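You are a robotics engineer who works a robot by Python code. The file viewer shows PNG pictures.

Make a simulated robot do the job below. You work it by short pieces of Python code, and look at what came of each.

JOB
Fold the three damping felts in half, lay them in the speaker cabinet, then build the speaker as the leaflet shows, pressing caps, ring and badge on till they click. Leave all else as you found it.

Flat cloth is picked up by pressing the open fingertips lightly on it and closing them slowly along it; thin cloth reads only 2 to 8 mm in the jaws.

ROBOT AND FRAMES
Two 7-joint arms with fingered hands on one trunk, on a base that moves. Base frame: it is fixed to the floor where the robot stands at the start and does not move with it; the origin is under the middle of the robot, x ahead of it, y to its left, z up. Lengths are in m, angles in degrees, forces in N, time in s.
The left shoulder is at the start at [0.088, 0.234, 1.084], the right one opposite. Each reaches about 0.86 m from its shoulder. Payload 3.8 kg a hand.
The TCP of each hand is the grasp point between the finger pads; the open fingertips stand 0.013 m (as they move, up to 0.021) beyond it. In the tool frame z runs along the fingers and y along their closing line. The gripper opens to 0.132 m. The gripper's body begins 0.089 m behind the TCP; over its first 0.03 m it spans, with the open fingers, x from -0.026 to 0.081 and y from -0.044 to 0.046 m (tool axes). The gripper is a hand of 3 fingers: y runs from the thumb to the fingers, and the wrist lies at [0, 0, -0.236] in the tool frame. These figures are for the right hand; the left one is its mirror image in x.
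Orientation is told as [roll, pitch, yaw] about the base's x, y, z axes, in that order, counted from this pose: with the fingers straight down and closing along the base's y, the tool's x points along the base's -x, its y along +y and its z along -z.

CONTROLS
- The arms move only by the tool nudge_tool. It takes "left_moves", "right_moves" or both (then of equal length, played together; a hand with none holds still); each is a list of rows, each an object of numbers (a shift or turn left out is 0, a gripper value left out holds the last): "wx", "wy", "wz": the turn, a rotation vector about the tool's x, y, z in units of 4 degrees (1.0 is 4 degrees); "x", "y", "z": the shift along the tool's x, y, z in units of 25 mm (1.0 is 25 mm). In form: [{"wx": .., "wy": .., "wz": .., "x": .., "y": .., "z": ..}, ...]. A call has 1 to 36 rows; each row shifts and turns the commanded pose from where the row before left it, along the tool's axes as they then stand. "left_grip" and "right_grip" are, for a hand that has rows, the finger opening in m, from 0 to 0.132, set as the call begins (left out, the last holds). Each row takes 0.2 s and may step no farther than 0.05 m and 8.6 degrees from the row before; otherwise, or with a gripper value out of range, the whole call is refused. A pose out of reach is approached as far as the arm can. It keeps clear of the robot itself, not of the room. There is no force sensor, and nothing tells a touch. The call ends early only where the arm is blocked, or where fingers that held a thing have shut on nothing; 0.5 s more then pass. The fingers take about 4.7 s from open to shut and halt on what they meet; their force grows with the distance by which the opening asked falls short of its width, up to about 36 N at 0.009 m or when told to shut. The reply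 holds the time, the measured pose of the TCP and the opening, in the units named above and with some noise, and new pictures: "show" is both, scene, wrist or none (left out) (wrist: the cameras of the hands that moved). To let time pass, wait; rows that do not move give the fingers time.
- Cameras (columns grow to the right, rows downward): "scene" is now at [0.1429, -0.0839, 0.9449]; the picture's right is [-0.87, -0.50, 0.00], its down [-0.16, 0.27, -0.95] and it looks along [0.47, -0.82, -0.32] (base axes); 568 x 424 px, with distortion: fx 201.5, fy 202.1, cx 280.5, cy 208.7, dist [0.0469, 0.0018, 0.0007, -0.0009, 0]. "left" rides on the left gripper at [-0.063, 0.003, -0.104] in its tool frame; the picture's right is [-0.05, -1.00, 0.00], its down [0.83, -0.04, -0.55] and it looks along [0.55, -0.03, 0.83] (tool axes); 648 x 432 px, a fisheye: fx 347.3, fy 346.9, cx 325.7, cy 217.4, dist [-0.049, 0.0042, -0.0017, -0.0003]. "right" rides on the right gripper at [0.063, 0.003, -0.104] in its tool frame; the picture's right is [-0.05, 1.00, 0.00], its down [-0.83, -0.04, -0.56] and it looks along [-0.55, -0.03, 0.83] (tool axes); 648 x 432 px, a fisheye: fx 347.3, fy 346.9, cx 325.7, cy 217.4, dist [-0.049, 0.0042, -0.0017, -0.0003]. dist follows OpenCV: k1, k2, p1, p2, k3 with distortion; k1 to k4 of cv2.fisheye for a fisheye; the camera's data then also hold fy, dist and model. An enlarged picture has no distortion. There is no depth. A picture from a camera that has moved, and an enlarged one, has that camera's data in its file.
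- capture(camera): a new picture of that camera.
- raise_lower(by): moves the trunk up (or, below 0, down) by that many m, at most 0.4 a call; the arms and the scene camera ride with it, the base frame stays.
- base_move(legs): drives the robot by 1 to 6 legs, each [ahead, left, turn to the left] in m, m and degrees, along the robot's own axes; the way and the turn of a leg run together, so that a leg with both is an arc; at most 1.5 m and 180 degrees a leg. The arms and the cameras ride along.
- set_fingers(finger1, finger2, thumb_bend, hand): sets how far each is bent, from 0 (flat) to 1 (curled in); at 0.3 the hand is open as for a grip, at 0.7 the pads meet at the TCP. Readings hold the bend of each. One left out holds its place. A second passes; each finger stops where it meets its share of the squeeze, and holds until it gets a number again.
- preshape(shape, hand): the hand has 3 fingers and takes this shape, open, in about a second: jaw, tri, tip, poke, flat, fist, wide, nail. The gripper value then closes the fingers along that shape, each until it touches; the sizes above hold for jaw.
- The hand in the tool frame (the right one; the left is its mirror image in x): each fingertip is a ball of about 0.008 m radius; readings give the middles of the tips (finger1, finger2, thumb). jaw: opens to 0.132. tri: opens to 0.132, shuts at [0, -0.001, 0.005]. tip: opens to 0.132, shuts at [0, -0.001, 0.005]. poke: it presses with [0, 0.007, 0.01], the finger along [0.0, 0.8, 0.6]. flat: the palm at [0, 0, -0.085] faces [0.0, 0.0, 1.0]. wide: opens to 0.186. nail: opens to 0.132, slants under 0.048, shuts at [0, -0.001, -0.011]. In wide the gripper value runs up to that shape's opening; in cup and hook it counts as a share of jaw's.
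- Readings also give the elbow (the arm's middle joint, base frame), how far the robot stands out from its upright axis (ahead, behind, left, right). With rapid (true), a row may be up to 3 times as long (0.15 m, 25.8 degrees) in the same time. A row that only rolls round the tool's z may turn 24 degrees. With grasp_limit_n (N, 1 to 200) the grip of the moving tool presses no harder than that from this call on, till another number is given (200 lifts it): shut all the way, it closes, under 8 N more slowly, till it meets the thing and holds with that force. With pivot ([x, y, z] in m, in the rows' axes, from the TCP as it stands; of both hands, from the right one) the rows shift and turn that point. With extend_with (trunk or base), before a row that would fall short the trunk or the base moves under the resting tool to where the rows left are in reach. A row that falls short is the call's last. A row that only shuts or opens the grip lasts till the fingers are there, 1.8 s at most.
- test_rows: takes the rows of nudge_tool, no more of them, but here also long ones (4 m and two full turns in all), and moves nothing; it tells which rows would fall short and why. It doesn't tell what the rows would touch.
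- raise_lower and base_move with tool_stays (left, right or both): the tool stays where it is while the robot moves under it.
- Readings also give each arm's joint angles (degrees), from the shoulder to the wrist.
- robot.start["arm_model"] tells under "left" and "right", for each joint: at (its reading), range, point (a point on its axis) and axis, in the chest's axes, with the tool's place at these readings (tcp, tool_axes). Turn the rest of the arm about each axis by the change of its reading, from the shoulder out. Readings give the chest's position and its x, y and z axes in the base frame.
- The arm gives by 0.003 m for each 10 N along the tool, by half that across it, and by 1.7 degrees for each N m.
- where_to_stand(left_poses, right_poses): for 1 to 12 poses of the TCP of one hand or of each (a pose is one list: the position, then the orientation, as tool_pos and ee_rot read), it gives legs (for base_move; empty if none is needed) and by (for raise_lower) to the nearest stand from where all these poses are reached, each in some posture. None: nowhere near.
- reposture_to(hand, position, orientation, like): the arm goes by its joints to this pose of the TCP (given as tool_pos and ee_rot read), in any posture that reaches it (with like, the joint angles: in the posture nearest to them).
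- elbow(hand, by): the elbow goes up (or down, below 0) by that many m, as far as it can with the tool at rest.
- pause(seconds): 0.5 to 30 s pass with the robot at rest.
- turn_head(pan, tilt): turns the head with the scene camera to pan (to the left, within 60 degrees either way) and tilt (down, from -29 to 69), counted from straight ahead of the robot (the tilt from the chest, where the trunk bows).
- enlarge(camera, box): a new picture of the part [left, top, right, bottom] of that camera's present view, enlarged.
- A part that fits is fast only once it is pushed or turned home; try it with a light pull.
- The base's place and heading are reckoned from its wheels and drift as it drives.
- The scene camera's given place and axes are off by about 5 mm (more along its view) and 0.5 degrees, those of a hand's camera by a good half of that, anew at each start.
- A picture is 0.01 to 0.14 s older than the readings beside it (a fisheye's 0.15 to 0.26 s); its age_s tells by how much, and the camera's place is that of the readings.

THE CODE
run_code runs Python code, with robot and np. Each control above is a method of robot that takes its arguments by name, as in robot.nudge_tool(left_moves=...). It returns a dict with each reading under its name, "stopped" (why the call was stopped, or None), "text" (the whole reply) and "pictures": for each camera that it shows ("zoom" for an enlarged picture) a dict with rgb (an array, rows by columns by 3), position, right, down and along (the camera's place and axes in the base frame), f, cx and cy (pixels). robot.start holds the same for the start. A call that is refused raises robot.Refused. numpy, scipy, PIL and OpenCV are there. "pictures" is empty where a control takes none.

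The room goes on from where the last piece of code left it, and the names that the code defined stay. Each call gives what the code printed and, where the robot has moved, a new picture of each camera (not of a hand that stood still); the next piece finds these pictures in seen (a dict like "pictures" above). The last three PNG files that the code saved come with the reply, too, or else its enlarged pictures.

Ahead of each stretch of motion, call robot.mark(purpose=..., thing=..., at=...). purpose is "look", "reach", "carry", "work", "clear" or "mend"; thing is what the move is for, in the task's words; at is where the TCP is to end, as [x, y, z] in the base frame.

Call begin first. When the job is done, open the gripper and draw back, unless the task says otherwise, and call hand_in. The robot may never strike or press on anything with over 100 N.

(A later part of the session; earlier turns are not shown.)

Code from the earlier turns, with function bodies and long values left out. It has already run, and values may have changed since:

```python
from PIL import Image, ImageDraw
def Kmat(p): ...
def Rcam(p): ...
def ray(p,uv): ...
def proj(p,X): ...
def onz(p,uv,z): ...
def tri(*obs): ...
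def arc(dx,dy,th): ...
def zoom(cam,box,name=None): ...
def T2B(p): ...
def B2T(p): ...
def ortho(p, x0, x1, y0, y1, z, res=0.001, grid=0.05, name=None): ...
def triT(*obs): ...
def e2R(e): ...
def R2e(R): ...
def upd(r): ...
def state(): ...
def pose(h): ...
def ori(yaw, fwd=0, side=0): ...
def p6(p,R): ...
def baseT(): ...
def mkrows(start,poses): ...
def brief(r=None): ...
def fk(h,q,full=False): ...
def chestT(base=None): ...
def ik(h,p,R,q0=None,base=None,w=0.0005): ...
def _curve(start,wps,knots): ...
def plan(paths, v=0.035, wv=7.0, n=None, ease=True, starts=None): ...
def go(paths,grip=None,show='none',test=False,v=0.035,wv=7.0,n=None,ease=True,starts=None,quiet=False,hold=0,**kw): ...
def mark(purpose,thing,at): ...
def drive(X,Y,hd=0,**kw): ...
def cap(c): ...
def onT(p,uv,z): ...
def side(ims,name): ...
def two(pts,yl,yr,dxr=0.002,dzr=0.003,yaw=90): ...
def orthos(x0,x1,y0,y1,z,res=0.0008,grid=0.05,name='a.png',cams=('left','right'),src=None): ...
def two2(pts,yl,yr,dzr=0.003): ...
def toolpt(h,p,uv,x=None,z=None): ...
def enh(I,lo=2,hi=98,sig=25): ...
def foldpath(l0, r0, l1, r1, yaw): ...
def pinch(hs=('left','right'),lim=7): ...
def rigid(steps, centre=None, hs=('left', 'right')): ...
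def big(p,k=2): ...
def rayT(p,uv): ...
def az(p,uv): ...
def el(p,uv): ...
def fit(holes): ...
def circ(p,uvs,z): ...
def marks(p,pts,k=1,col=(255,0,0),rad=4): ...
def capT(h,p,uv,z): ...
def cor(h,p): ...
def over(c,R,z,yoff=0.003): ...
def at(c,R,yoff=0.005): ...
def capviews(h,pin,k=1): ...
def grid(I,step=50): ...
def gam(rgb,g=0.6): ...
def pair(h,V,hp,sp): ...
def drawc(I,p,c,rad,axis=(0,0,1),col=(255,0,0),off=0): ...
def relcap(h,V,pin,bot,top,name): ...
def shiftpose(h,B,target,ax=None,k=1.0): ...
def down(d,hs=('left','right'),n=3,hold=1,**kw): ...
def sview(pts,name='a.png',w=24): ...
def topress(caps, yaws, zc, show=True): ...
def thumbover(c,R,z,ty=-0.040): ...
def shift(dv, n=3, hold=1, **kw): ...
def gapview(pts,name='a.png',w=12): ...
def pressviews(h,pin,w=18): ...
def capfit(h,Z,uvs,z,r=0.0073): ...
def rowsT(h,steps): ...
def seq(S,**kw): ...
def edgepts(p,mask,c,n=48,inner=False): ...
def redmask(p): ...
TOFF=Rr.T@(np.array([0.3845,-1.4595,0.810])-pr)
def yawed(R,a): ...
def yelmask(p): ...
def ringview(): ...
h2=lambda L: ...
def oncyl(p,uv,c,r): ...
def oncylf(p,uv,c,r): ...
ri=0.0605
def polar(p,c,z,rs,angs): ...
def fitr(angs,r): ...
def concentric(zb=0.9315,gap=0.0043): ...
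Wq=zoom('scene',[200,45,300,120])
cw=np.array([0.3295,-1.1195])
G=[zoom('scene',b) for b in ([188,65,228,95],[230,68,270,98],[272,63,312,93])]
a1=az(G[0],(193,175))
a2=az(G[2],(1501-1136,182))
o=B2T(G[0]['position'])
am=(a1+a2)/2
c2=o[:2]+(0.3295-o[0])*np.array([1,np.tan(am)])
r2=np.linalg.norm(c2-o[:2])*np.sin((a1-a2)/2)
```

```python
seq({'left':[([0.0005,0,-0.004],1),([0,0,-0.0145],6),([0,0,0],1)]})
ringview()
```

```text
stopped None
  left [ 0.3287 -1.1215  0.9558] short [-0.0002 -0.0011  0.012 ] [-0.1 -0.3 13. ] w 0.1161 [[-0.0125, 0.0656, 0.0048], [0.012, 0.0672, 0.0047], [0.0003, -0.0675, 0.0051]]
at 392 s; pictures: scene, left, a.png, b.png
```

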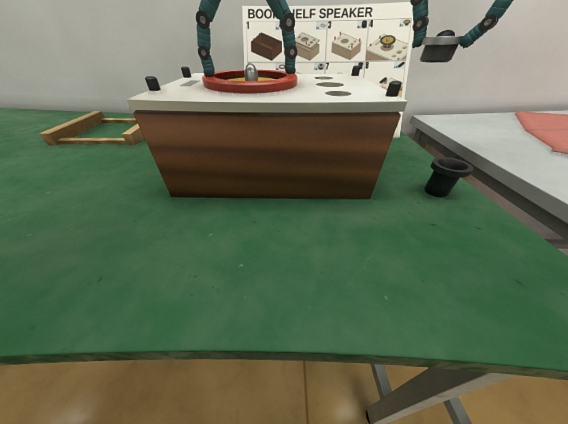

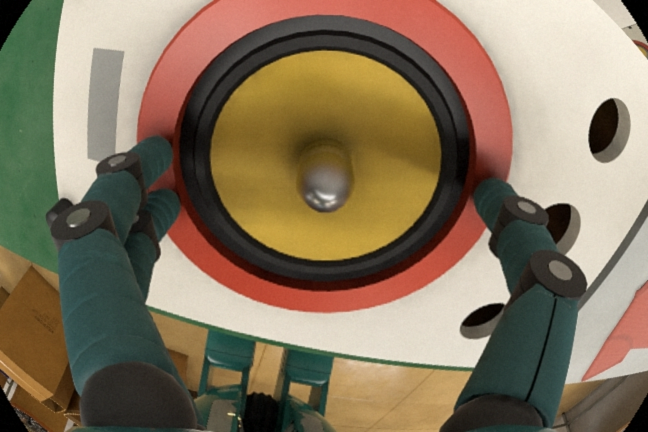

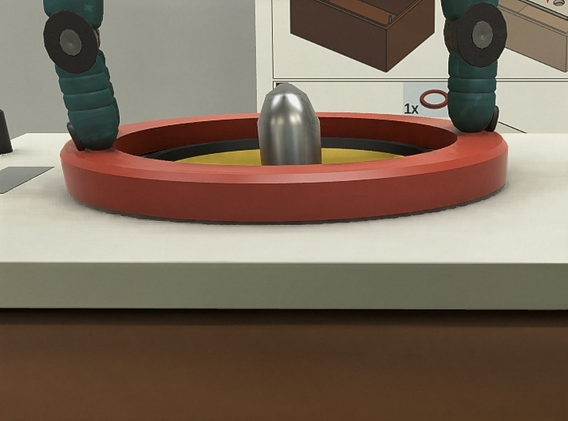

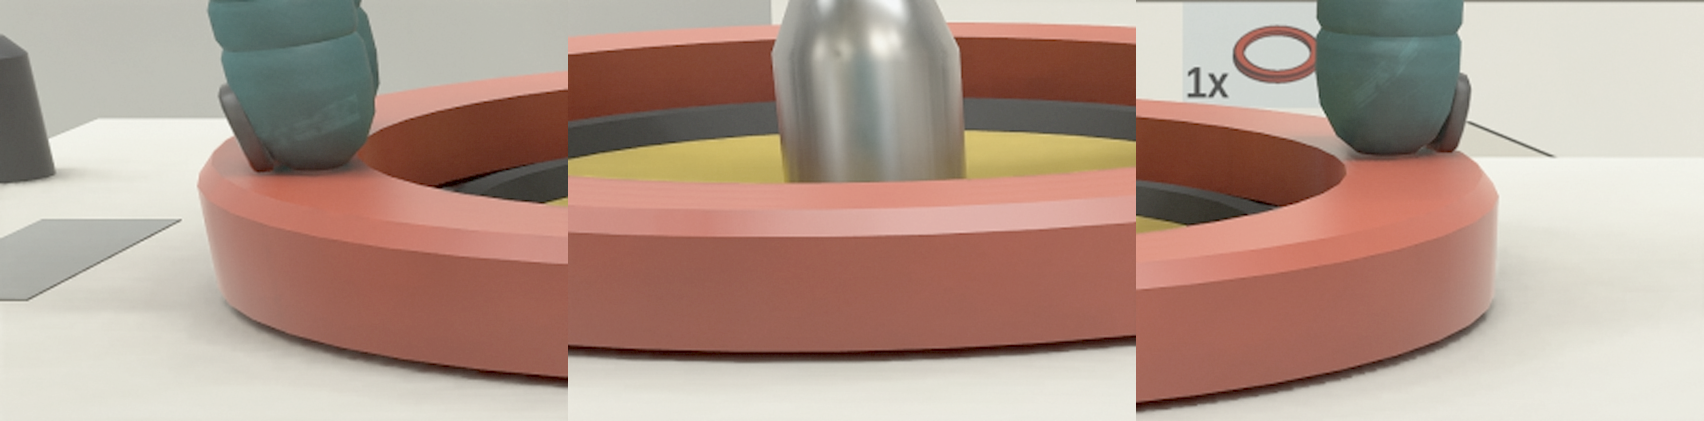

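```python
seq({'left':[([0,0.0005,-0.005],3),([0,0,0],1)]})
ringview()
```

```text
stopped None
  left [ 0.329  -1.1214  0.9547] short [ 0.0004 -0.0004  0.0039] [ 0.4 -0.4 13. ] w 0.1161 [[-0.0125, 0.0656, 0.0048], [0.012, 0.0672, 0.0047], [0.0009, -0.0669, 0.0041]]
at 393 s; pictures: scene, a.png, b.png
```

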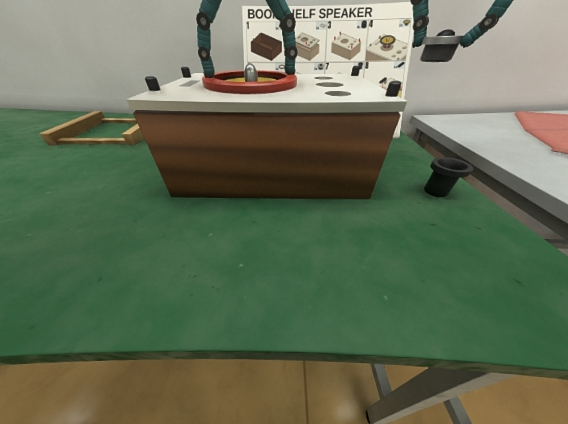

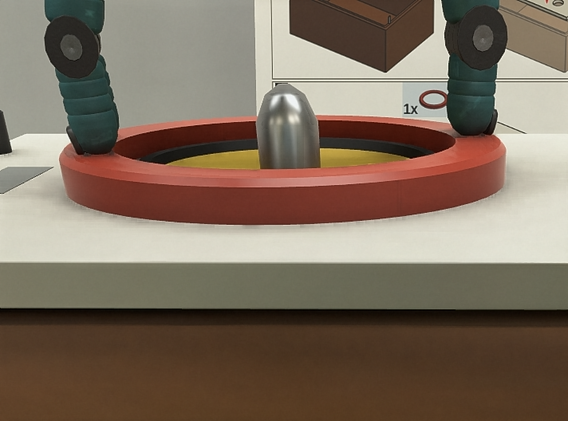

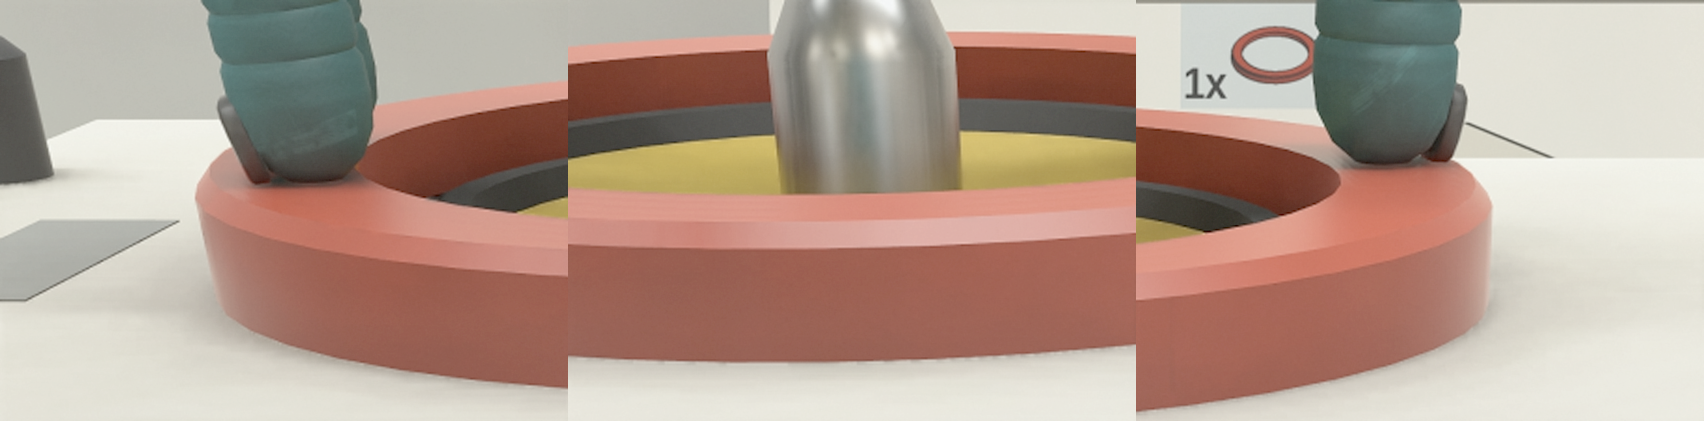

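```python
mark('work','ring',[0.3288,-1.1208,0.942])
seq({'left':[([0,0,0.022],3)]})
RC=np.array([0.3288,-1.1205,0])
go({'left':[over(RC,ori(13),0.960,0)]},n=2,hold=4,grip=0.168,quiet=True)
go({'left':[over(RC,ori(13),0.941,0)]},n=3,hold=0)
pinch(('left',),lim=2.5)
shift({'left':[0,0,0.004]},n=2,hold=0)
ringview()
```

```text
stopped None
  left [ 0.3291 -1.12    0.9602] short [ 0.      0.0014 -0.0165] [ 0.  0. 13.] w 0.1155 [[-0.0125, 0.0656, 0.0048], [0.0121, 0.0659, 0.0046], [0.0009, -0.0669, 0.0041]]
t 398.2 stopped None base [-0.2786 -1.1719] 0.0
  left [ 0.3281 -1.1202  0.9407] [-0.   0.1 13. ] w 0.1677 tips [[-0.012, 0.0923, -0.0062], [0.0117, 0.0917, -0.0067], [0.0005, -0.0922, -0.008]] q [105.0, 29.7, -71.4, 55.2, -90.2, 92.3, -29.3]
  right [ 0.3598 -1.4338  0.99  ] [ -0.4  -0.4 139.8] w 0.0504 tips [[0.0123, 0.0332, 0.0055], [-0.0118, 0.0323, 0.0052], [0.0003, -0.0347, 0.0036]] q [103.1, 50.8, -69.4, 52.4, -87.9, 96.6, -25.5]
t 399.5 stopped None base [-0.2786 -1.1719] 0.0
  left [ 0.3282 -1.1202  0.9415] [ 0.  0. 13.] w 0.1542 tips [[-0.0126, 0.0837, -0.0008], [0.0125, 0.0844, -0.001], [0.0006, -0.0857, -0.0023]] q [105.0, 29.7, -71.3, 55.2, -90.2, 92.4, -29.3]
  right [ 0.3597 -1.4338  0.99  ] [ -0.4  -0.4 139.8] w 0.0498 tips [[0.0123, 0.0332, 0.0055], [-0.0118, 0.0323, 0.0052], [0.0003, -0.0347, 0.0036]] q [103.1, 50.8, -69.4, 52.4, -87.9, 96.6, -25.5]
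stopped None
  left [ 0.3283 -1.1202  0.9449] moved [ 0.0001 -0.0001  0.0034] [-0.1  0.  13. ] w 0.1521 [[-0.0126, 0.0837, -0.0008], [0.0123, 0.0842, -0.0008], [-0.0001, -0.0839, -0.0011]]
at 400 s; pictures: scene, left, a.png, b.png
```

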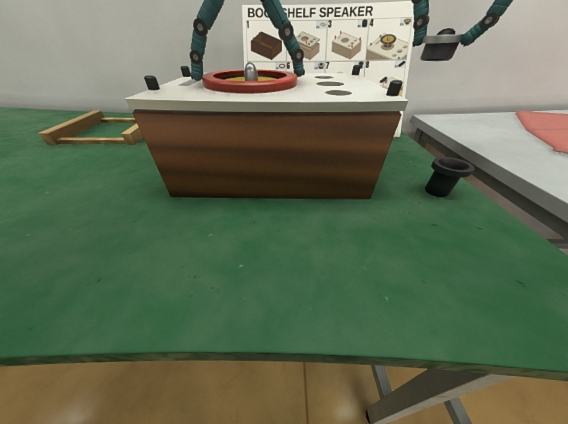

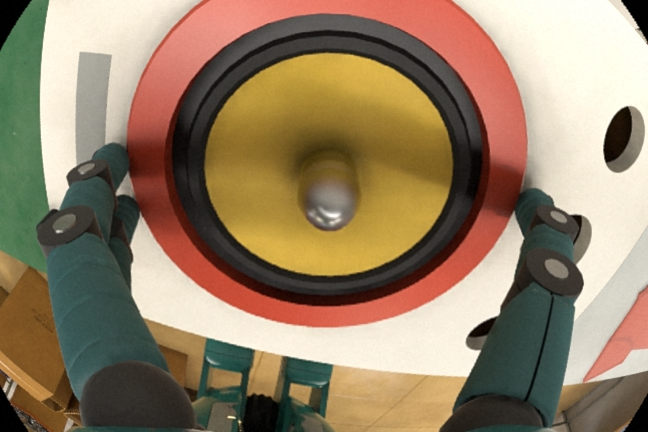

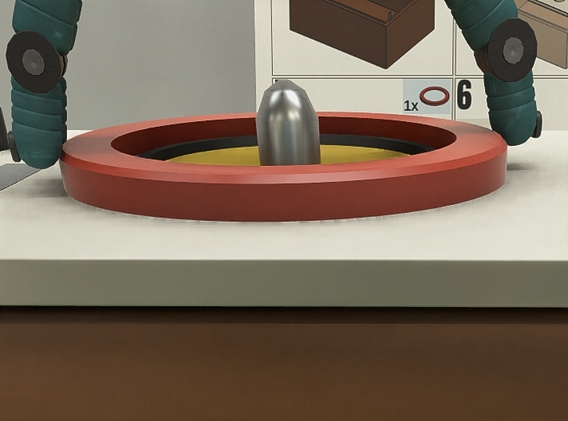

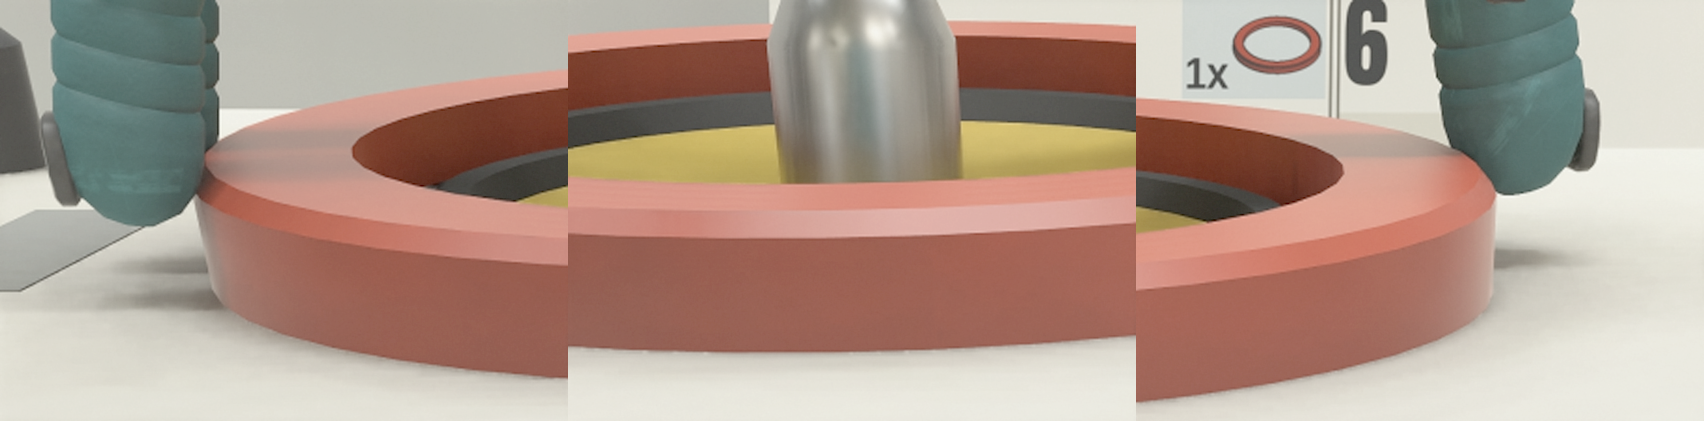

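```python
pl,Rl=pose('left')
mark('clear','ring',[0.36,-0.90,1.0])
go({'left':[(pl+[0,0,0.04],Rl)]},n=3,grip=0.16,grasp_limit_n=200,quiet=True)
pr,Rr=pose('right');RT2=yawed(Rr,10)
TH_=np.array([0.3243,-1.2548,0])
tgt=np.array([0.3243,-1.2548,0.971-0.0034])-RT2@TOFF
P={'left':[([0.345,-1.02,1.0],ori(10)),([0.36,-0.92,1.0],ori(5)),([0.36,-0.90,0.99],ori(5))],'right':[([0.352,-1.39,0.992],Rr),([tgt[0]+0.003,tgt[1]-0.015,0.99],RT2),(tgt,RT2)]}
t=go(P,test=True,v=0.028)
if 'every row' in t['text']:
    mark('carry','tweeter',tgt-[0,0,0.02])
    go(P,v=0.028,hold=2,grip={'left':0.075})
    Ws=zoom('scene',[295,45,365,97]);Wr=zoom('right',[235,90,415,270]);side([gam(Wr['rgb']),gam(Ws['rgb'])],'a.png')
```

```text
11 rows: every row is in reach
left fingertips at the last pose, as now bent (base frame): [[0.467, -1.317, 0.994], [0.444, -1.31, 0.995], [0.412, -1.485, 0.994]]
right fingertips at the last pose, as now bent (base frame): [[0.267, -1.752, 0.965], [0.252, -1.733, 0.965], [0.31, -1.699, 0.966]]
t 404.0 stopped None base [-0.2786 -1.1719] 0.0
  left [ 0.3602 -0.8998  0.9903] [0.1 0.1 5. ] w 0.0744 tips [[-0.0123, 0.0451, 0.005], [0.0119, 0.0446, 0.0051], [0.0003, -0.0464, 0.0037]] q [103.1, 50.9, -69.3, 52.2, -88.5, 97.0, -60.8]
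  right [ 0.3247 -1.2547  0.9703] [ -0.1  -0.1 149.6] w 0.0498 tips [[0.0123, 0.0332, 0.0055], [-0.0118, 0.0323, 0.0052], [0.0003, -0.0347, 0.0036]] q [105.6, 36.4, -70.1, 61.0, -88.6, 94.8, -12.3]
at 404 s; pictures: scene, right, left, a.png
```

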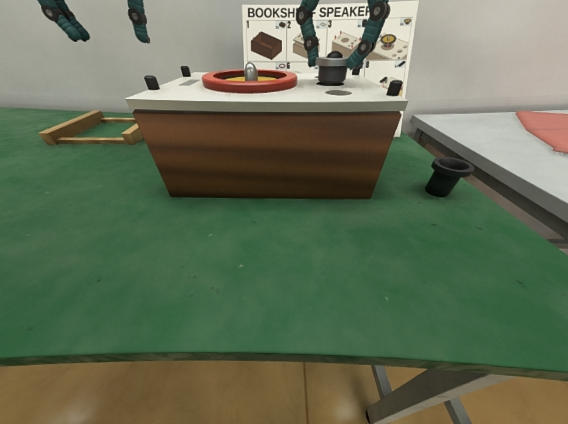

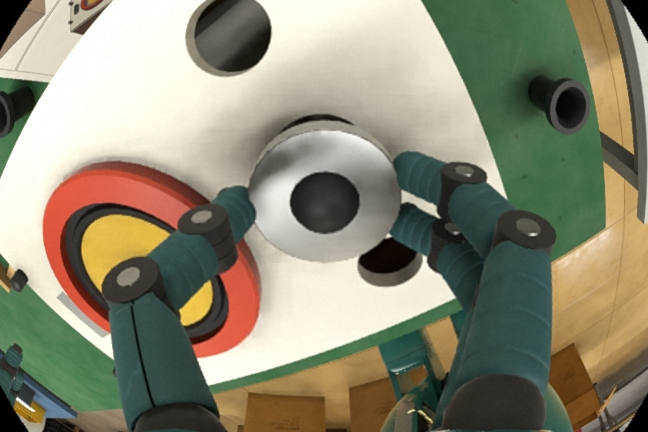

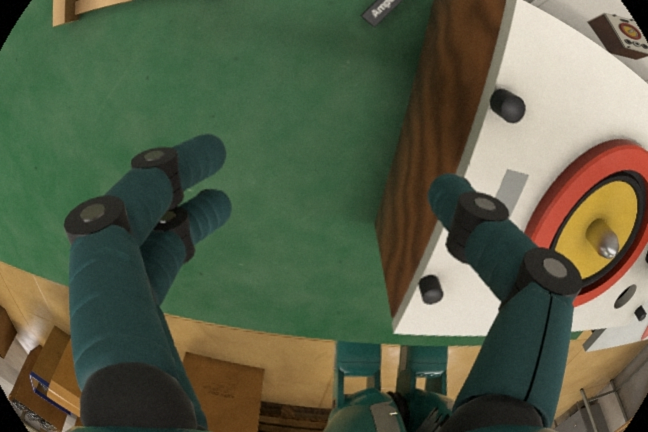

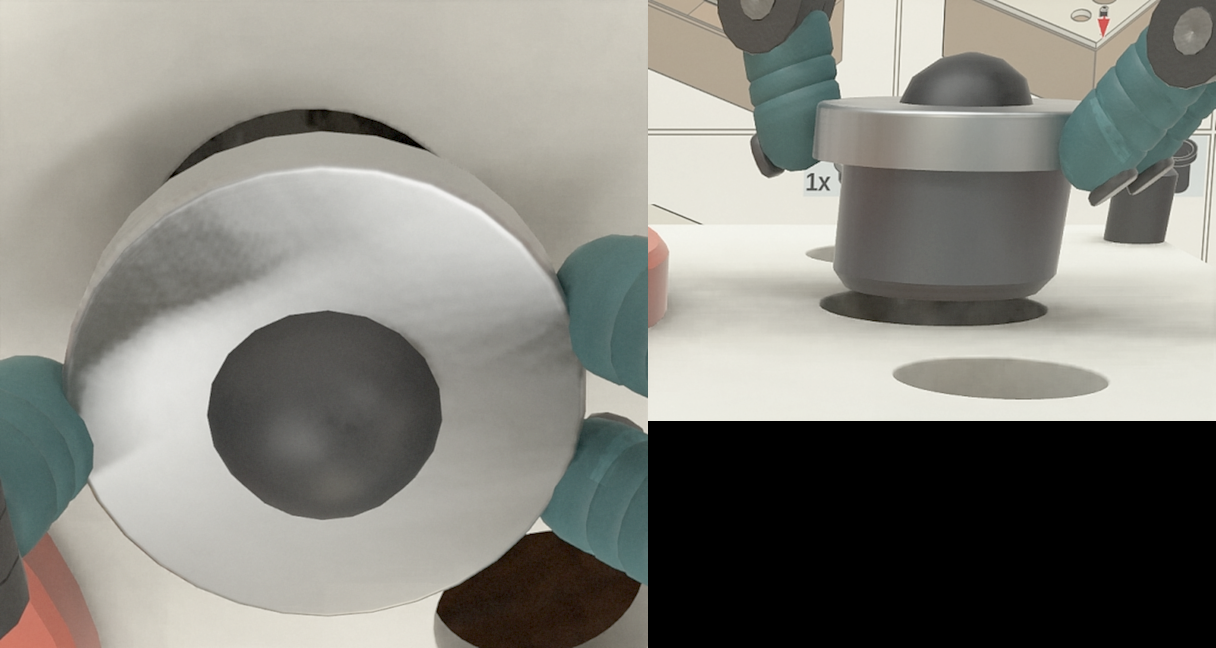

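```python
w=cor('right',Wr);pr,Rr=pose('right')
arc_=[(168,178),(200,146),(250,119),(310,109),(370,117),(410,135),(436,155)]
for z in (0.932,0.934,0.936): print('hole',z,capfit('right',Wr,arc_,z,r=0.0227),circ(w,arc_,z))
fl=[(67,385),(100,290),(190,205),(325,167),(450,198),(545,280),(585,400),(520,545),(420,603),(325,615),(200,590),(105,505)]
print('flange',circ(w,fl,pr[2]-0.0034),'expected',pr+Rr@TOFF)
print('far hole',circ(cor('right',cap('right')),[(186,42),(195,62),(220,76),(250,70),(268,48),(270,25),(255,2),(203,3)],0.934))
print('scene az body',(az(Ws,(834-648,275))+az(Ws,(1057-648,275)))/2,az(Ws,(834-648,275))-az(Ws,(1057-648,275)),'hole',(az(Ws,(820-648,305))+az(Ws,(1047-648,310)))/2,az(Ws,(820-648,305))-az(Ws,(1047-648,310)))
```

```text
hole 0.932 (array([ 0.3263, -1.2537]), np.float64(0.00017121836019691125)) (array([ 0.3255, -1.2533]), np.float64(0.0469), 0.0)
hole 0.934 (array([ 0.3267, -1.254 ]), np.float64(0.00011686226996564589)) (array([ 0.3263, -1.2538]), np.float64(0.0462), 0.0)
hole 0.936 (array([ 0.3271, -1.2544]), np.float64(6.37958614931218e-05)) (array([ 0.327 , -1.2543]), np.float64(0.0456), 0.0)
flange (array([ 0.3247, -1.2549]), np.float64(0.0555), 0.0002) expected [ 0.3242 -1.2556  0.9669]
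far hole (array([ 0.3963, -1.2549]), np.float64(0.0358), 0.0002)
scene az body -0.20914677237292567 0.10947465666697997 hole -0.20541132098478587 0.11315090595262087
at 404 s; pictures: none, as the robot has not moved
```

```python
seq({'right':[([0.0018,0.0012,-0.002],2),([0,0,-0.008],3),([0,0,-0.0105],3),([0,0,0],1)]})
Ws=zoom('scene',[295,50,365,102]);Wr=zoom('right',[235,90,415,270]);side([gam(Wr['rgb']),gam(Ws['rgb'])],'a.png')
```

```text
stopped None
  right [ 0.3271 -1.253   0.9493] short [ 0.0006  0.0005 -0.0005] [ -0.1  -0.1 149.6] w 0.0498 [[0.0123, 0.0332, 0.0055], [-0.0118, 0.0323, 0.0052], [0.0003, -0.0347, 0.0036]]
at 406 s; pictures: scene, right, a.png
```

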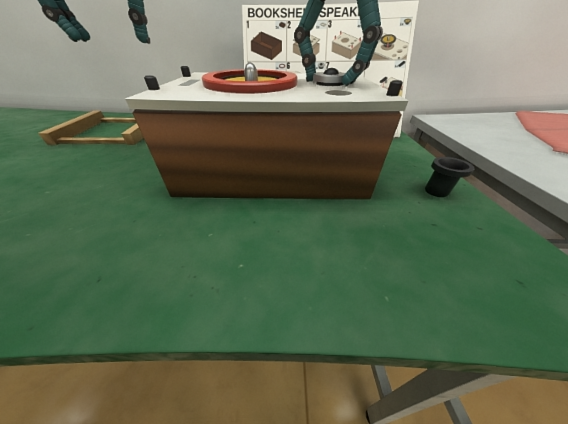

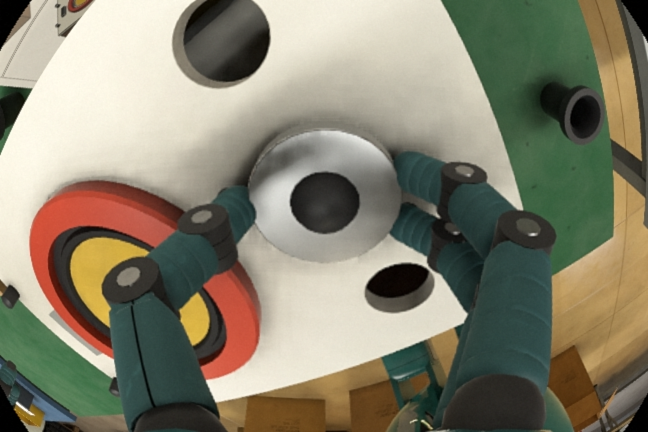

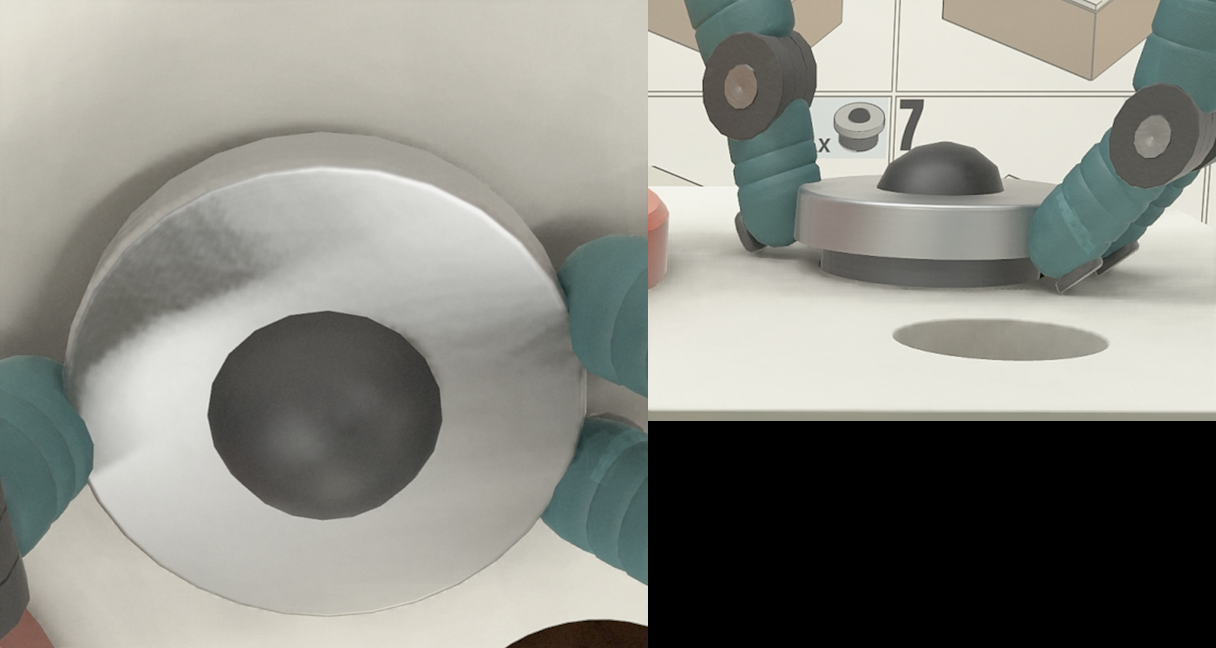

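```python
mark('clear','tweeter',[0.327,-1.253,0.99])
seq({'right':[([0,0,-0.001],1),([0,0,0],2)]},right_grip=0.06,grasp_limit_n=200)
Ws=zoom('scene',[295,50,365,102],'a.png')
for bx in (-0.15,-0.135):
    for lean in (0,5,8,12):
        print(bx,lean,ik('left',[0.535,-0.98,0.833],ori(0,lean),base=(bx,-1.168)),ik('left',[0.535,-0.98,0.89],ori(0,lean),base=(bx,-1.168)))
print(ik('left',[0.43,-0.93,0.795],ori(-20),base=(-0.14,-1.168)),ik('right',[0.223,-1.451,0.835],ori(140),base=(-0.14,-1.168)))
print(state()['trunk travel left (down, up)'],state()['stands out'])
```

```text
stopped None
  right [ 0.3271 -1.2529  0.9493] short [-0.      0.0001  0.001 ] [ -0.1  -0.1 149.6] w 0.0588 [[0.0115, 0.0375, 0.0044], [-0.0122, 0.0368, 0.0049], [0.0001, -0.0388, 0.0041]]
-0.15 0 (array([ 99.,  21., -84.,  11., -81.,  79., -80.]), 0.0362) (array([104.,  22., -79.,  11., -85.,  86., -80.]), 0.0147)
-0.15 5 (array([ 95.,  30., -73.,  32., -94.,  78., -68.]), 0.0) (array([ 99.,  34., -72.,  37., -94.,  83., -65.]), 0.0)
-0.15 8 (array([ 94.,  34., -73.,  42., -97.,  75., -62.]), 0.0) (array([ 98.,  38., -72.,  46., -95.,  80., -61.]), 0.0)
-0.15 12 (array([  92.,   38.,  -73.,   51., -100.,   72.,  -56.]), 0.0) (array([ 96.,  41., -72.,  55., -98.,  77., -55.]), 0.0)
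-0.135 0 (array([ 96.,  27., -73.,  26., -92.,  82., -71.]), 0.0) (array([100.,  32., -72.,  33., -92.,  87., -68.]), 0.0)
-0.135 5 (array([ 94.,  35., -73.,  44., -95.,  78., -61.]), 0.0) (array([ 98.,  38., -72.,  48., -94.,  83., -60.]), 0.0)
-0.135 8 (array([ 92.,  38., -73.,  51., -98.,  75., -57.]), 0.0) (array([ 97.,  41., -72.,  54., -96.,  81., -56.]), 0.0)
-0.135 12 (array([  91.,   42.,  -73.,   59., -101.,   72.,  -52.]), 0.0) (array([ 95.,  44., -72.,  61., -99.,  78., -52.]), 0.0)
(array([ 84.,  53., -74.,  76., -96.,  77., -69.]), 0.0) (array([ 79.,  87., -78., 130., -98.,  71.,  13.]), 0.0)
[-0.442, 0.04] [0.72, 0.28, 0.43, 0.35]
at 407 s; pictures: scene, right, a.png
```

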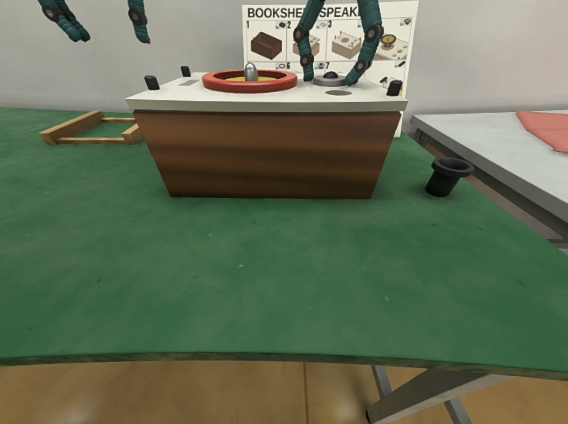

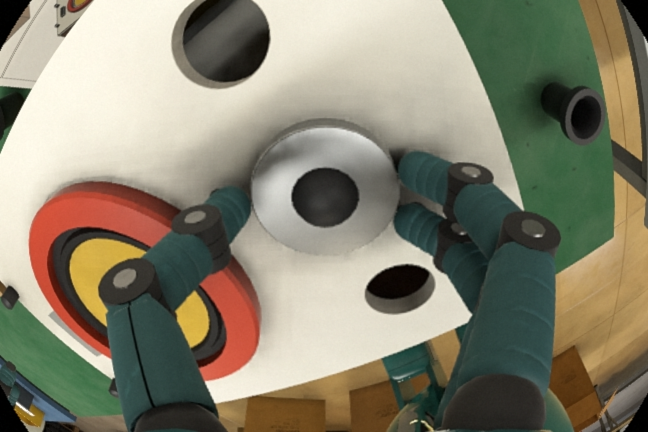

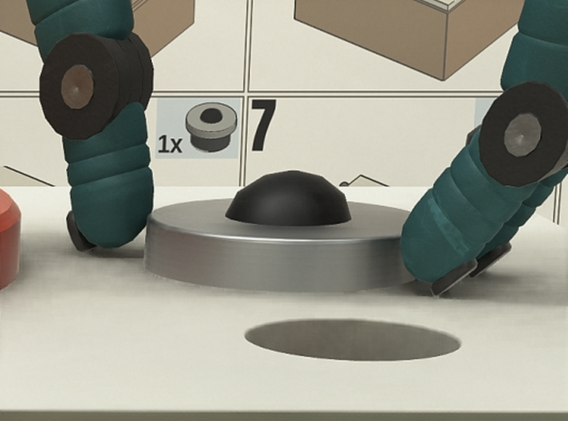

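```python
pr,Rr=pose('right');YP=ori(135)
P={'right':[(pr+[0,0,0.04],Rr),([0.23,-1.38,0.995],ori(142)),([0.12,-1.445,0.94],YP),([0.09,-1.451,0.89],YP)]}
t=go(P,test=True)
if 'every row' in t['text']:
    mark('reach','ports',[0.223,-1.451,0.89])
    go(P,grip=0.072,quiet=True)
    drive(-0.145,-1.170)
```

```text
13 rows: every row is in reach
right fingertips at the last pose, as now bent (base frame): [[-0.03, -1.858, 0.884], [-0.04, -1.837, 0.884], [0.033, -1.814, 0.885]]
t 411.9 stopped None base [-0.146 -1.167] -0.09999999999999787
  left [ 0.4925 -0.8972  0.9907] [0.1 0.1 5.1] w 0.0744 tips [[-0.0123, 0.0451, 0.005], [0.0119, 0.0446, 0.0051], [0.0003, -0.0464, 0.0037]] q [103.1, 50.8, -69.3, 52.2, -88.5, 97.0, -60.8]
  right [ 0.2235 -1.4494  0.8893] [ -0.1  -0.2 135.3] w 0.0714 tips [[0.0117, 0.0429, 0.0054], [-0.0125, 0.0434, 0.0055], [0.0006, -0.0456, 0.004]] q [79.3, 88.6, -67.5, 130.3, -90.3, 78.3, 16.0]
at 412 s; pictures: scene, right, left
```

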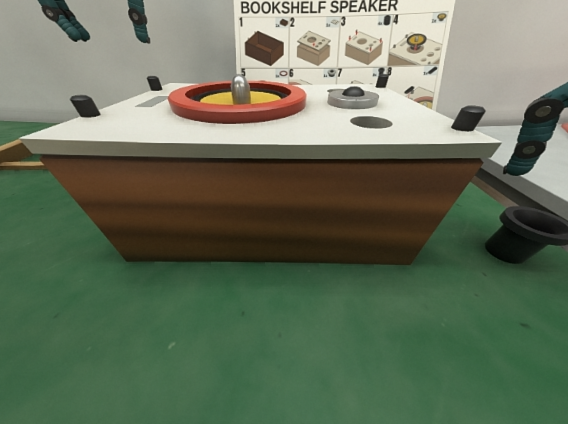

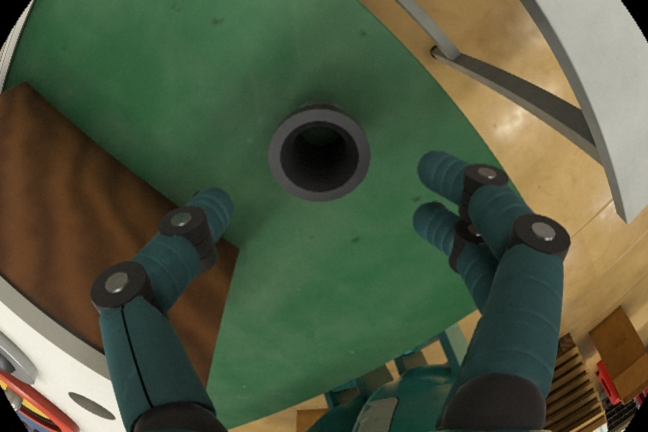

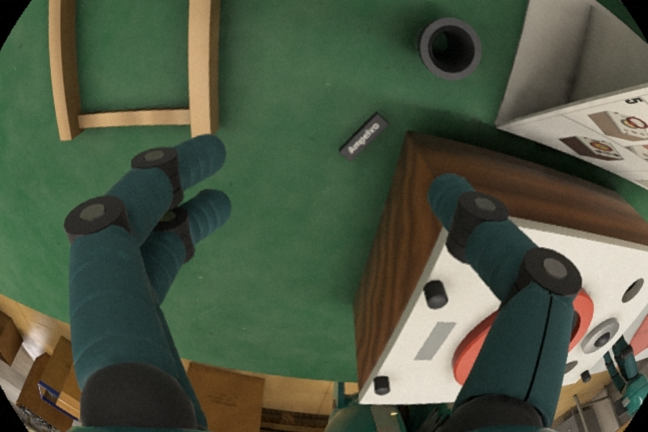

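```python
Pr=zoom('right',[255,88,385,218]);Pl=zoom('left',[405,5,495,95]);Ps=zoom('scene',[475,195,568,265]);Bl=zoom('left',[328,100,398,170])
side([gam(Pr['rgb'],0.55),gam(Pl['rgb'],0.55)],'a.png');side([gam(Bl['rgb'],0.7),gam(Ps['rgb'],0.55)],'b.png')
l=cor('left',cap('left'));print('leaflet foot',onT(l,(496,125),0.779),onT(l,(528,2),0.779),'cab corner',onT(l,(408,131),0.779),'stand',onT(l,(219,135),0.80))
```

```text
leaflet foot [ 0.4817 -1.0766  0.779 ] [ 0.6231 -1.0787  0.779 ] cab corner [ 0.4543 -0.9832  0.779 ] stand [ 0.4333 -0.8044  0.8   ]
at 412 s; pictures: a.png, b.png
```

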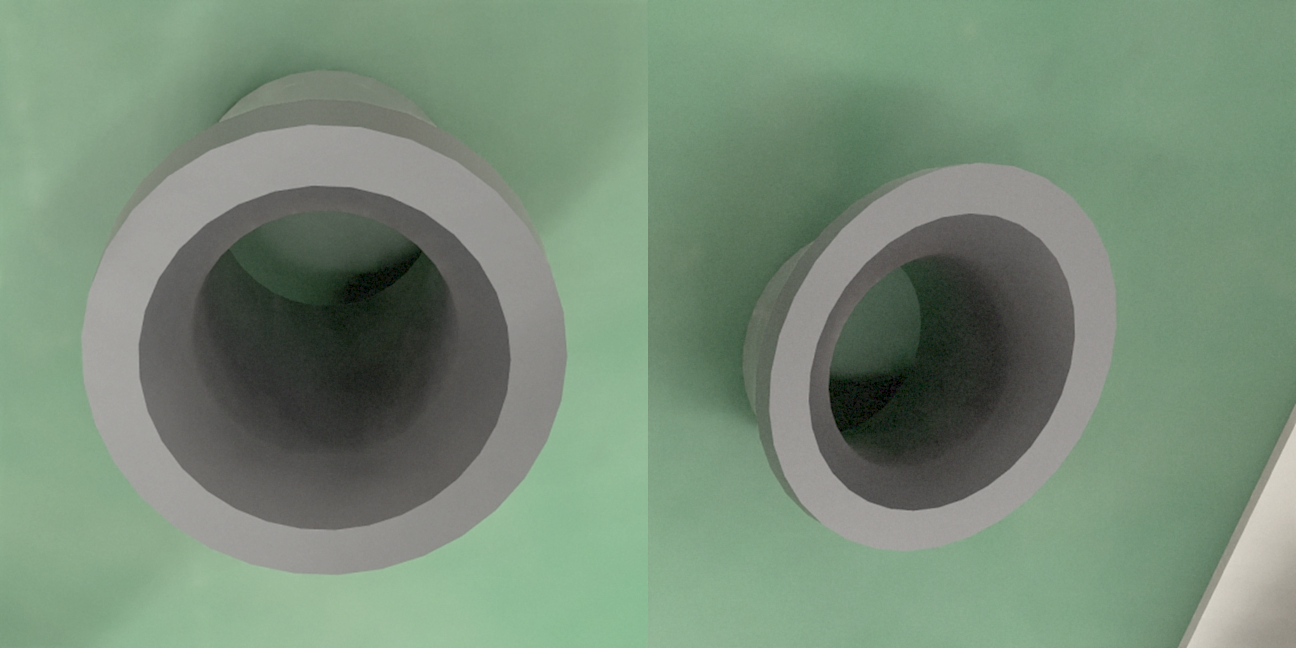

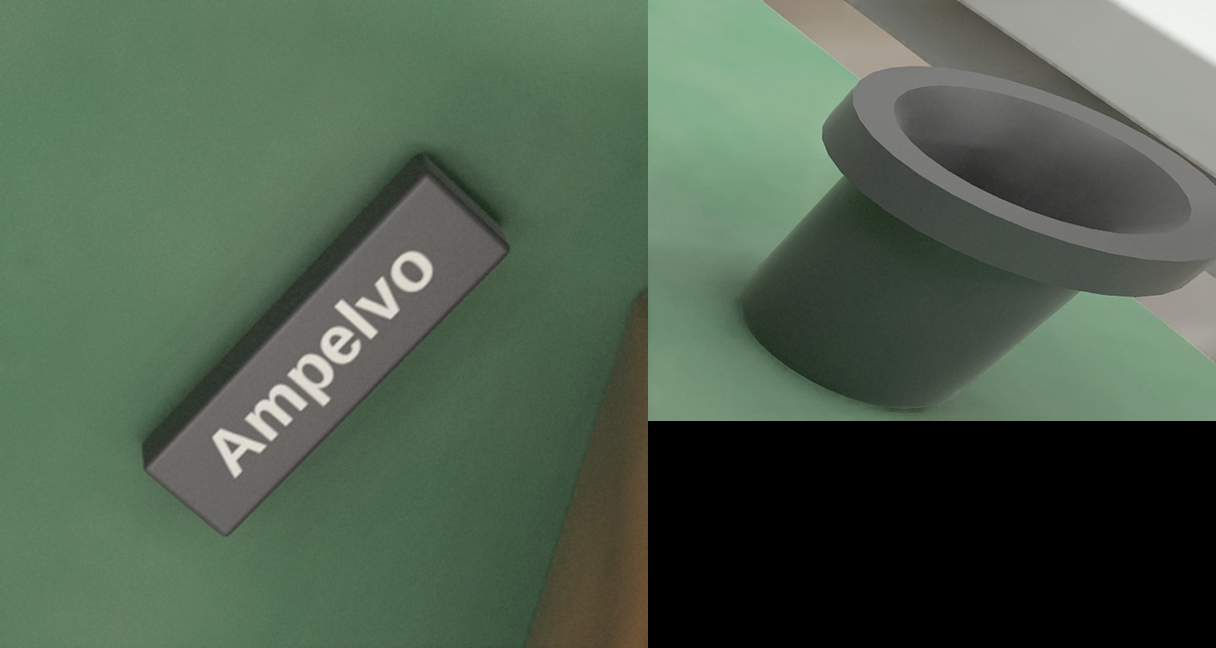

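```python
pr_=[(82,352),(130,212),(215,146),(325,125),(445,155),(535,240),(567,352),(520,485),(425,555),(325,574),(215,553),(120,472)]
pl_=[(769-648,410),(795-648,295),(860-648,207),(940-648,168),(1010-648,166),(1085-648,215),(1116-648,310),(1090-648,425),(1010-648,518),(910-648,551),(830-648,528),(782-648,475)]
ps_=[(852-648,100),(875-648,72),(930-648,66),(1020-648,82),(1130-648,128),(1200-648,175),(1190-648,257),(1130-648,262),(1040-648,245),(940-648,198),(870-648,138)]
for z in (0.822,0.826,0.83,0.834): print(z,circ(cor('right',Pr),pr_,z),circ(Ps,ps_,z),circ(cor('left',Pl),pl_,z-0.003))
bc=[(145,467),(428,173),(510,249),(227,537)]
for z in (0.785,0.789):
    Q=np.array([onT(cor('left',Bl),uv,z) for uv in bc]);d=(Q[1]+Q[2]-Q[0]-Q[3])/2;print(z,Q.mean(0),np.linalg.norm(d),np.linalg.norm((Q[2]+Q[3]-Q[0]-Q[1])/2),np.degrees(np.arctan2(d[1],d[0])))
```

```text
0.822 (array([ 0.2192, -1.4399]), np.float64(0.055), 0.0001) (array([ 0.2331, -1.4681]), np.float64(0.0578), 0.0011) (array([ 0.5462, -0.9927]), np.float64(0.0553), 0.0003)
0.826 (array([ 0.2204, -1.4413]), np.float64(0.0537), 0.0001) (array([ 0.2289, -1.4612]), np.float64(0.0565), 0.0011) (array([ 0.5462, -0.9912]), np.float64(0.0545), 0.0003)
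0.83 (array([ 0.2215, -1.4426]), np.float64(0.0524), 0.0001) (array([ 0.2246, -1.4542]), np.float64(0.0552), 0.0011) (array([ 0.5463, -0.9897]), np.float64(0.0537), 0.0003)
0.834 (array([ 0.2227, -1.444 ]), np.float64(0.0511), 0.0001) (array([ 0.2204, -1.4472]), np.float64(0.0538), 0.0011) (array([ 0.5464, -0.9882]), np.float64(0.0529), 0.0003)
0.785 [ 0.4411 -0.9409  0.785 ] 0.05369197448980233 0.015414954696565092 -32.91107370564295
0.789 [ 0.4425 -0.9402  0.789 ] 0.05300081647531834 0.015216523374516152 -32.911073705642785
at 412 s; pictures: none, as the robot has not moved
```

```python
P2=np.array([0.2224,-1.4437,0]);P1=np.array([0.546,-0.987,0]);YQ=ori(3,5)
print(ik('left',[0.546,-0.987,0.835],YQ))
P={'left':[([0.53,-0.965,0.94],ori(4,3)),([0.542,-0.987,0.885],YQ)],'right':[over(P2,YP,0.862,0.001),over(P2,YP,0.8365,0.001)]}
t=go({'left':P['left']+[([0.546,-0.987,0.833],YQ)]},test=True)
if 'every row' in t['text']:
    mark('reach','ports',[0.546,-0.987,0.835])
    go(P,hold=2,v=0.03)
    Pl=zoom('left',[255,85,385,215]);Ps=zoom('scene',[475,180,568,250]);side([gam(Pl['rgb'],0.55),gam(Ps['rgb'],0.55)],'a.png')
```

```text
(array([ 97.,  25., -73.,  23., -94.,  78., -69.]), 0.0)
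8 rows: every row is in reach
left fingertips at the last pose, as now bent (base frame): [[0.606, -1.502, 0.829], [0.583, -1.495, 0.826], [0.568, -1.587, 0.829]]
t 413.9 stopped None base [-0.1457 -1.167 ] -0.09999999999999787
  left [ 0.5423 -0.9869  0.8848] [-0.3 -5.   3.1] w 0.0744 tips [[-0.0123, 0.0451, 0.005], [0.0119, 0.0446, 0.0051], [0.0003, -0.0464, 0.0037]] q [99.4, 31.8, -72.3, 34.6, -93.8, 82.4, -63.4]
  right [ 0.2238 -1.4426  0.8358] [  0.   -0.2 135.3] w 0.0714 tips [[0.0117, 0.0429, 0.0054], [-0.0125, 0.0434, 0.0055], [0.0006, -0.0456, 0.004]] q [73.9, 83.9, -70.5, 128.6, -98.7, 74.5, 18.5]
at 414 s; pictures: scene, right, left, a.png
```

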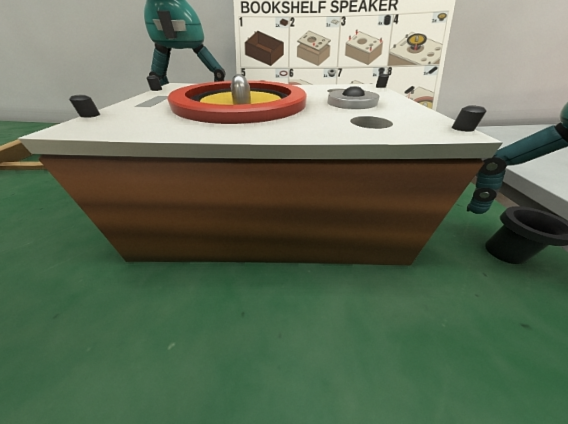

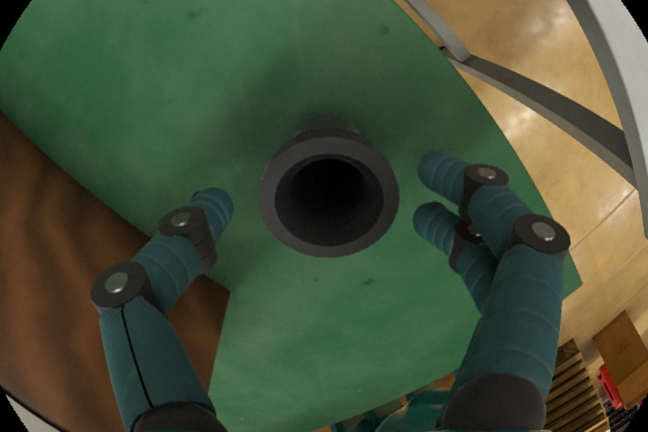

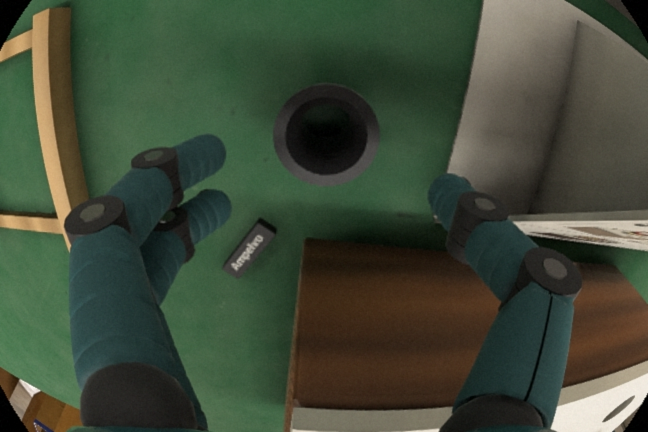

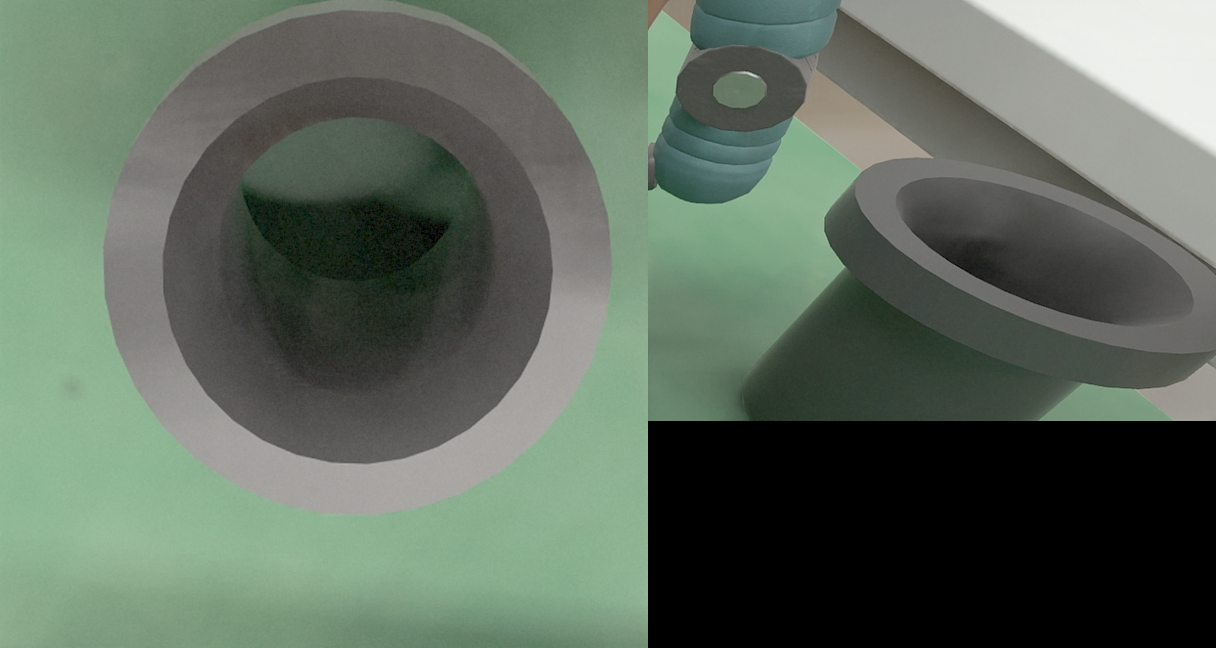

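```python
pl2=[(104,265),(140,122),(235,36),(355,11),(480,42),(575,130),(612,260),(570,402),(475,488),(358,516),(235,486),(140,398)]
rr=cap('right');pr2=[(261,192),(272,160),(300,138),(330,132),(365,141),(390,165),(399,198),(385,234),(358,253),(330,257),(298,251),(270,228)]
for z in (0.826,0.83,0.834,0.838): print(z,'L',circ(cor('left',Pl),pl2,z),'R',circ(cor('right',rr),pr2,z),circ(cor('right',Pr),pr_,z))
```

```text
0.826 L (array([ 0.5461, -0.9872]), np.float64(0.0543), 0.0002) R (array([ 0.221 , -1.4423]), np.float64(0.0544), 0.0005) (array([ 0.2204, -1.4413]), np.float64(0.0537), 0.0001)
0.83 L (array([ 0.5472, -0.987 ]), np.float64(0.053), 0.0002) R (array([ 0.2227, -1.4441]), np.float64(0.0524), 0.0005) (array([ 0.2215, -1.4426]), np.float64(0.0524), 0.0001)
0.834 L (array([ 0.5483, -0.9869]), np.float64(0.0517), 0.0002) R (array([ 0.2244, -1.4458]), np.float64(0.0505), 0.0005) (array([ 0.2227, -1.444 ]), np.float64(0.0511), 0.0001)
0.838 L (array([ 0.5494, -0.9867]), np.float64(0.0504), 0.0002) R (array([ 0.226 , -1.4476]), np.float64(0.0485), 0.0005) (array([ 0.2238, -1.4454]), np.float64(0.0498), 0.0001)
at 414 s; pictures: none, as the robot has not moved
```

```python
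P1=np.array([0.5473,-0.987,0]);P2=np.array([0.222,-1.4435,0])
go({'left':[over(P1,YQ,0.834,0.001)],'right':[over(P2,YP,0.8335,0.001)]},n=4,hold=1,quiet=True)
pinch(lim=12)
pl,Rl=pose('left');pr,Rr=pose('right')
OFF1=Rl.T@(np.array([0.5477,-0.987,0.832])-pl);OFF2=Rr.T@(np.array([0.222,-1.4435,0.830])-pr);print(OFF1,OFF2)
A0=[zoom(h,[235,105,415,285]) for h in ('left','right')]
mark('carry','ports',[0.2546,-1.254,0.95])
go({'left':[(pl+[0,0,0.05],Rl)],'right':[(pr+[0,0,0.05],Rr)]},n=4,hold=1,quiet=True)
A1=[zoom(h,[235,105,415,285]) for h in ('left','right')]
side([gam(a['rgb'],0.55)for a in A0],'a.png');side([gam(a['rgb'],0.55)for a in A1],'b.png')
```

```text
t 417.3 stopped None base [-0.1457 -1.167 ] -0.09999999999999787
  left [ 0.547  -0.9878  0.8339] [-0.3 -5.   3.1] w 0.0432 tips [[-0.0123, 0.0293, 0.0049], [0.0117, 0.0291, 0.0042], [0.0007, -0.0303, 0.0039]] q [96.8, 25.0, -72.8, 22.6, -94.0, 77.5, -69.4]
  right [ 0.2227 -1.4434  0.8338] [ -0.1  -0.2 134.8] w 0.0432 tips [[0.0119, 0.0306, 0.004], [-0.0118, 0.0278, 0.0042], [0.0, -0.0291, 0.0039]] q [73.6, 83.9, -70.6, 128.7, -99.1, 74.3, 19.0]
[-0.0005  0.0008  0.002 ] [-0.0004  0.0005  0.0038]
at 419 s; pictures: scene, right, left, a.png, b.png
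```

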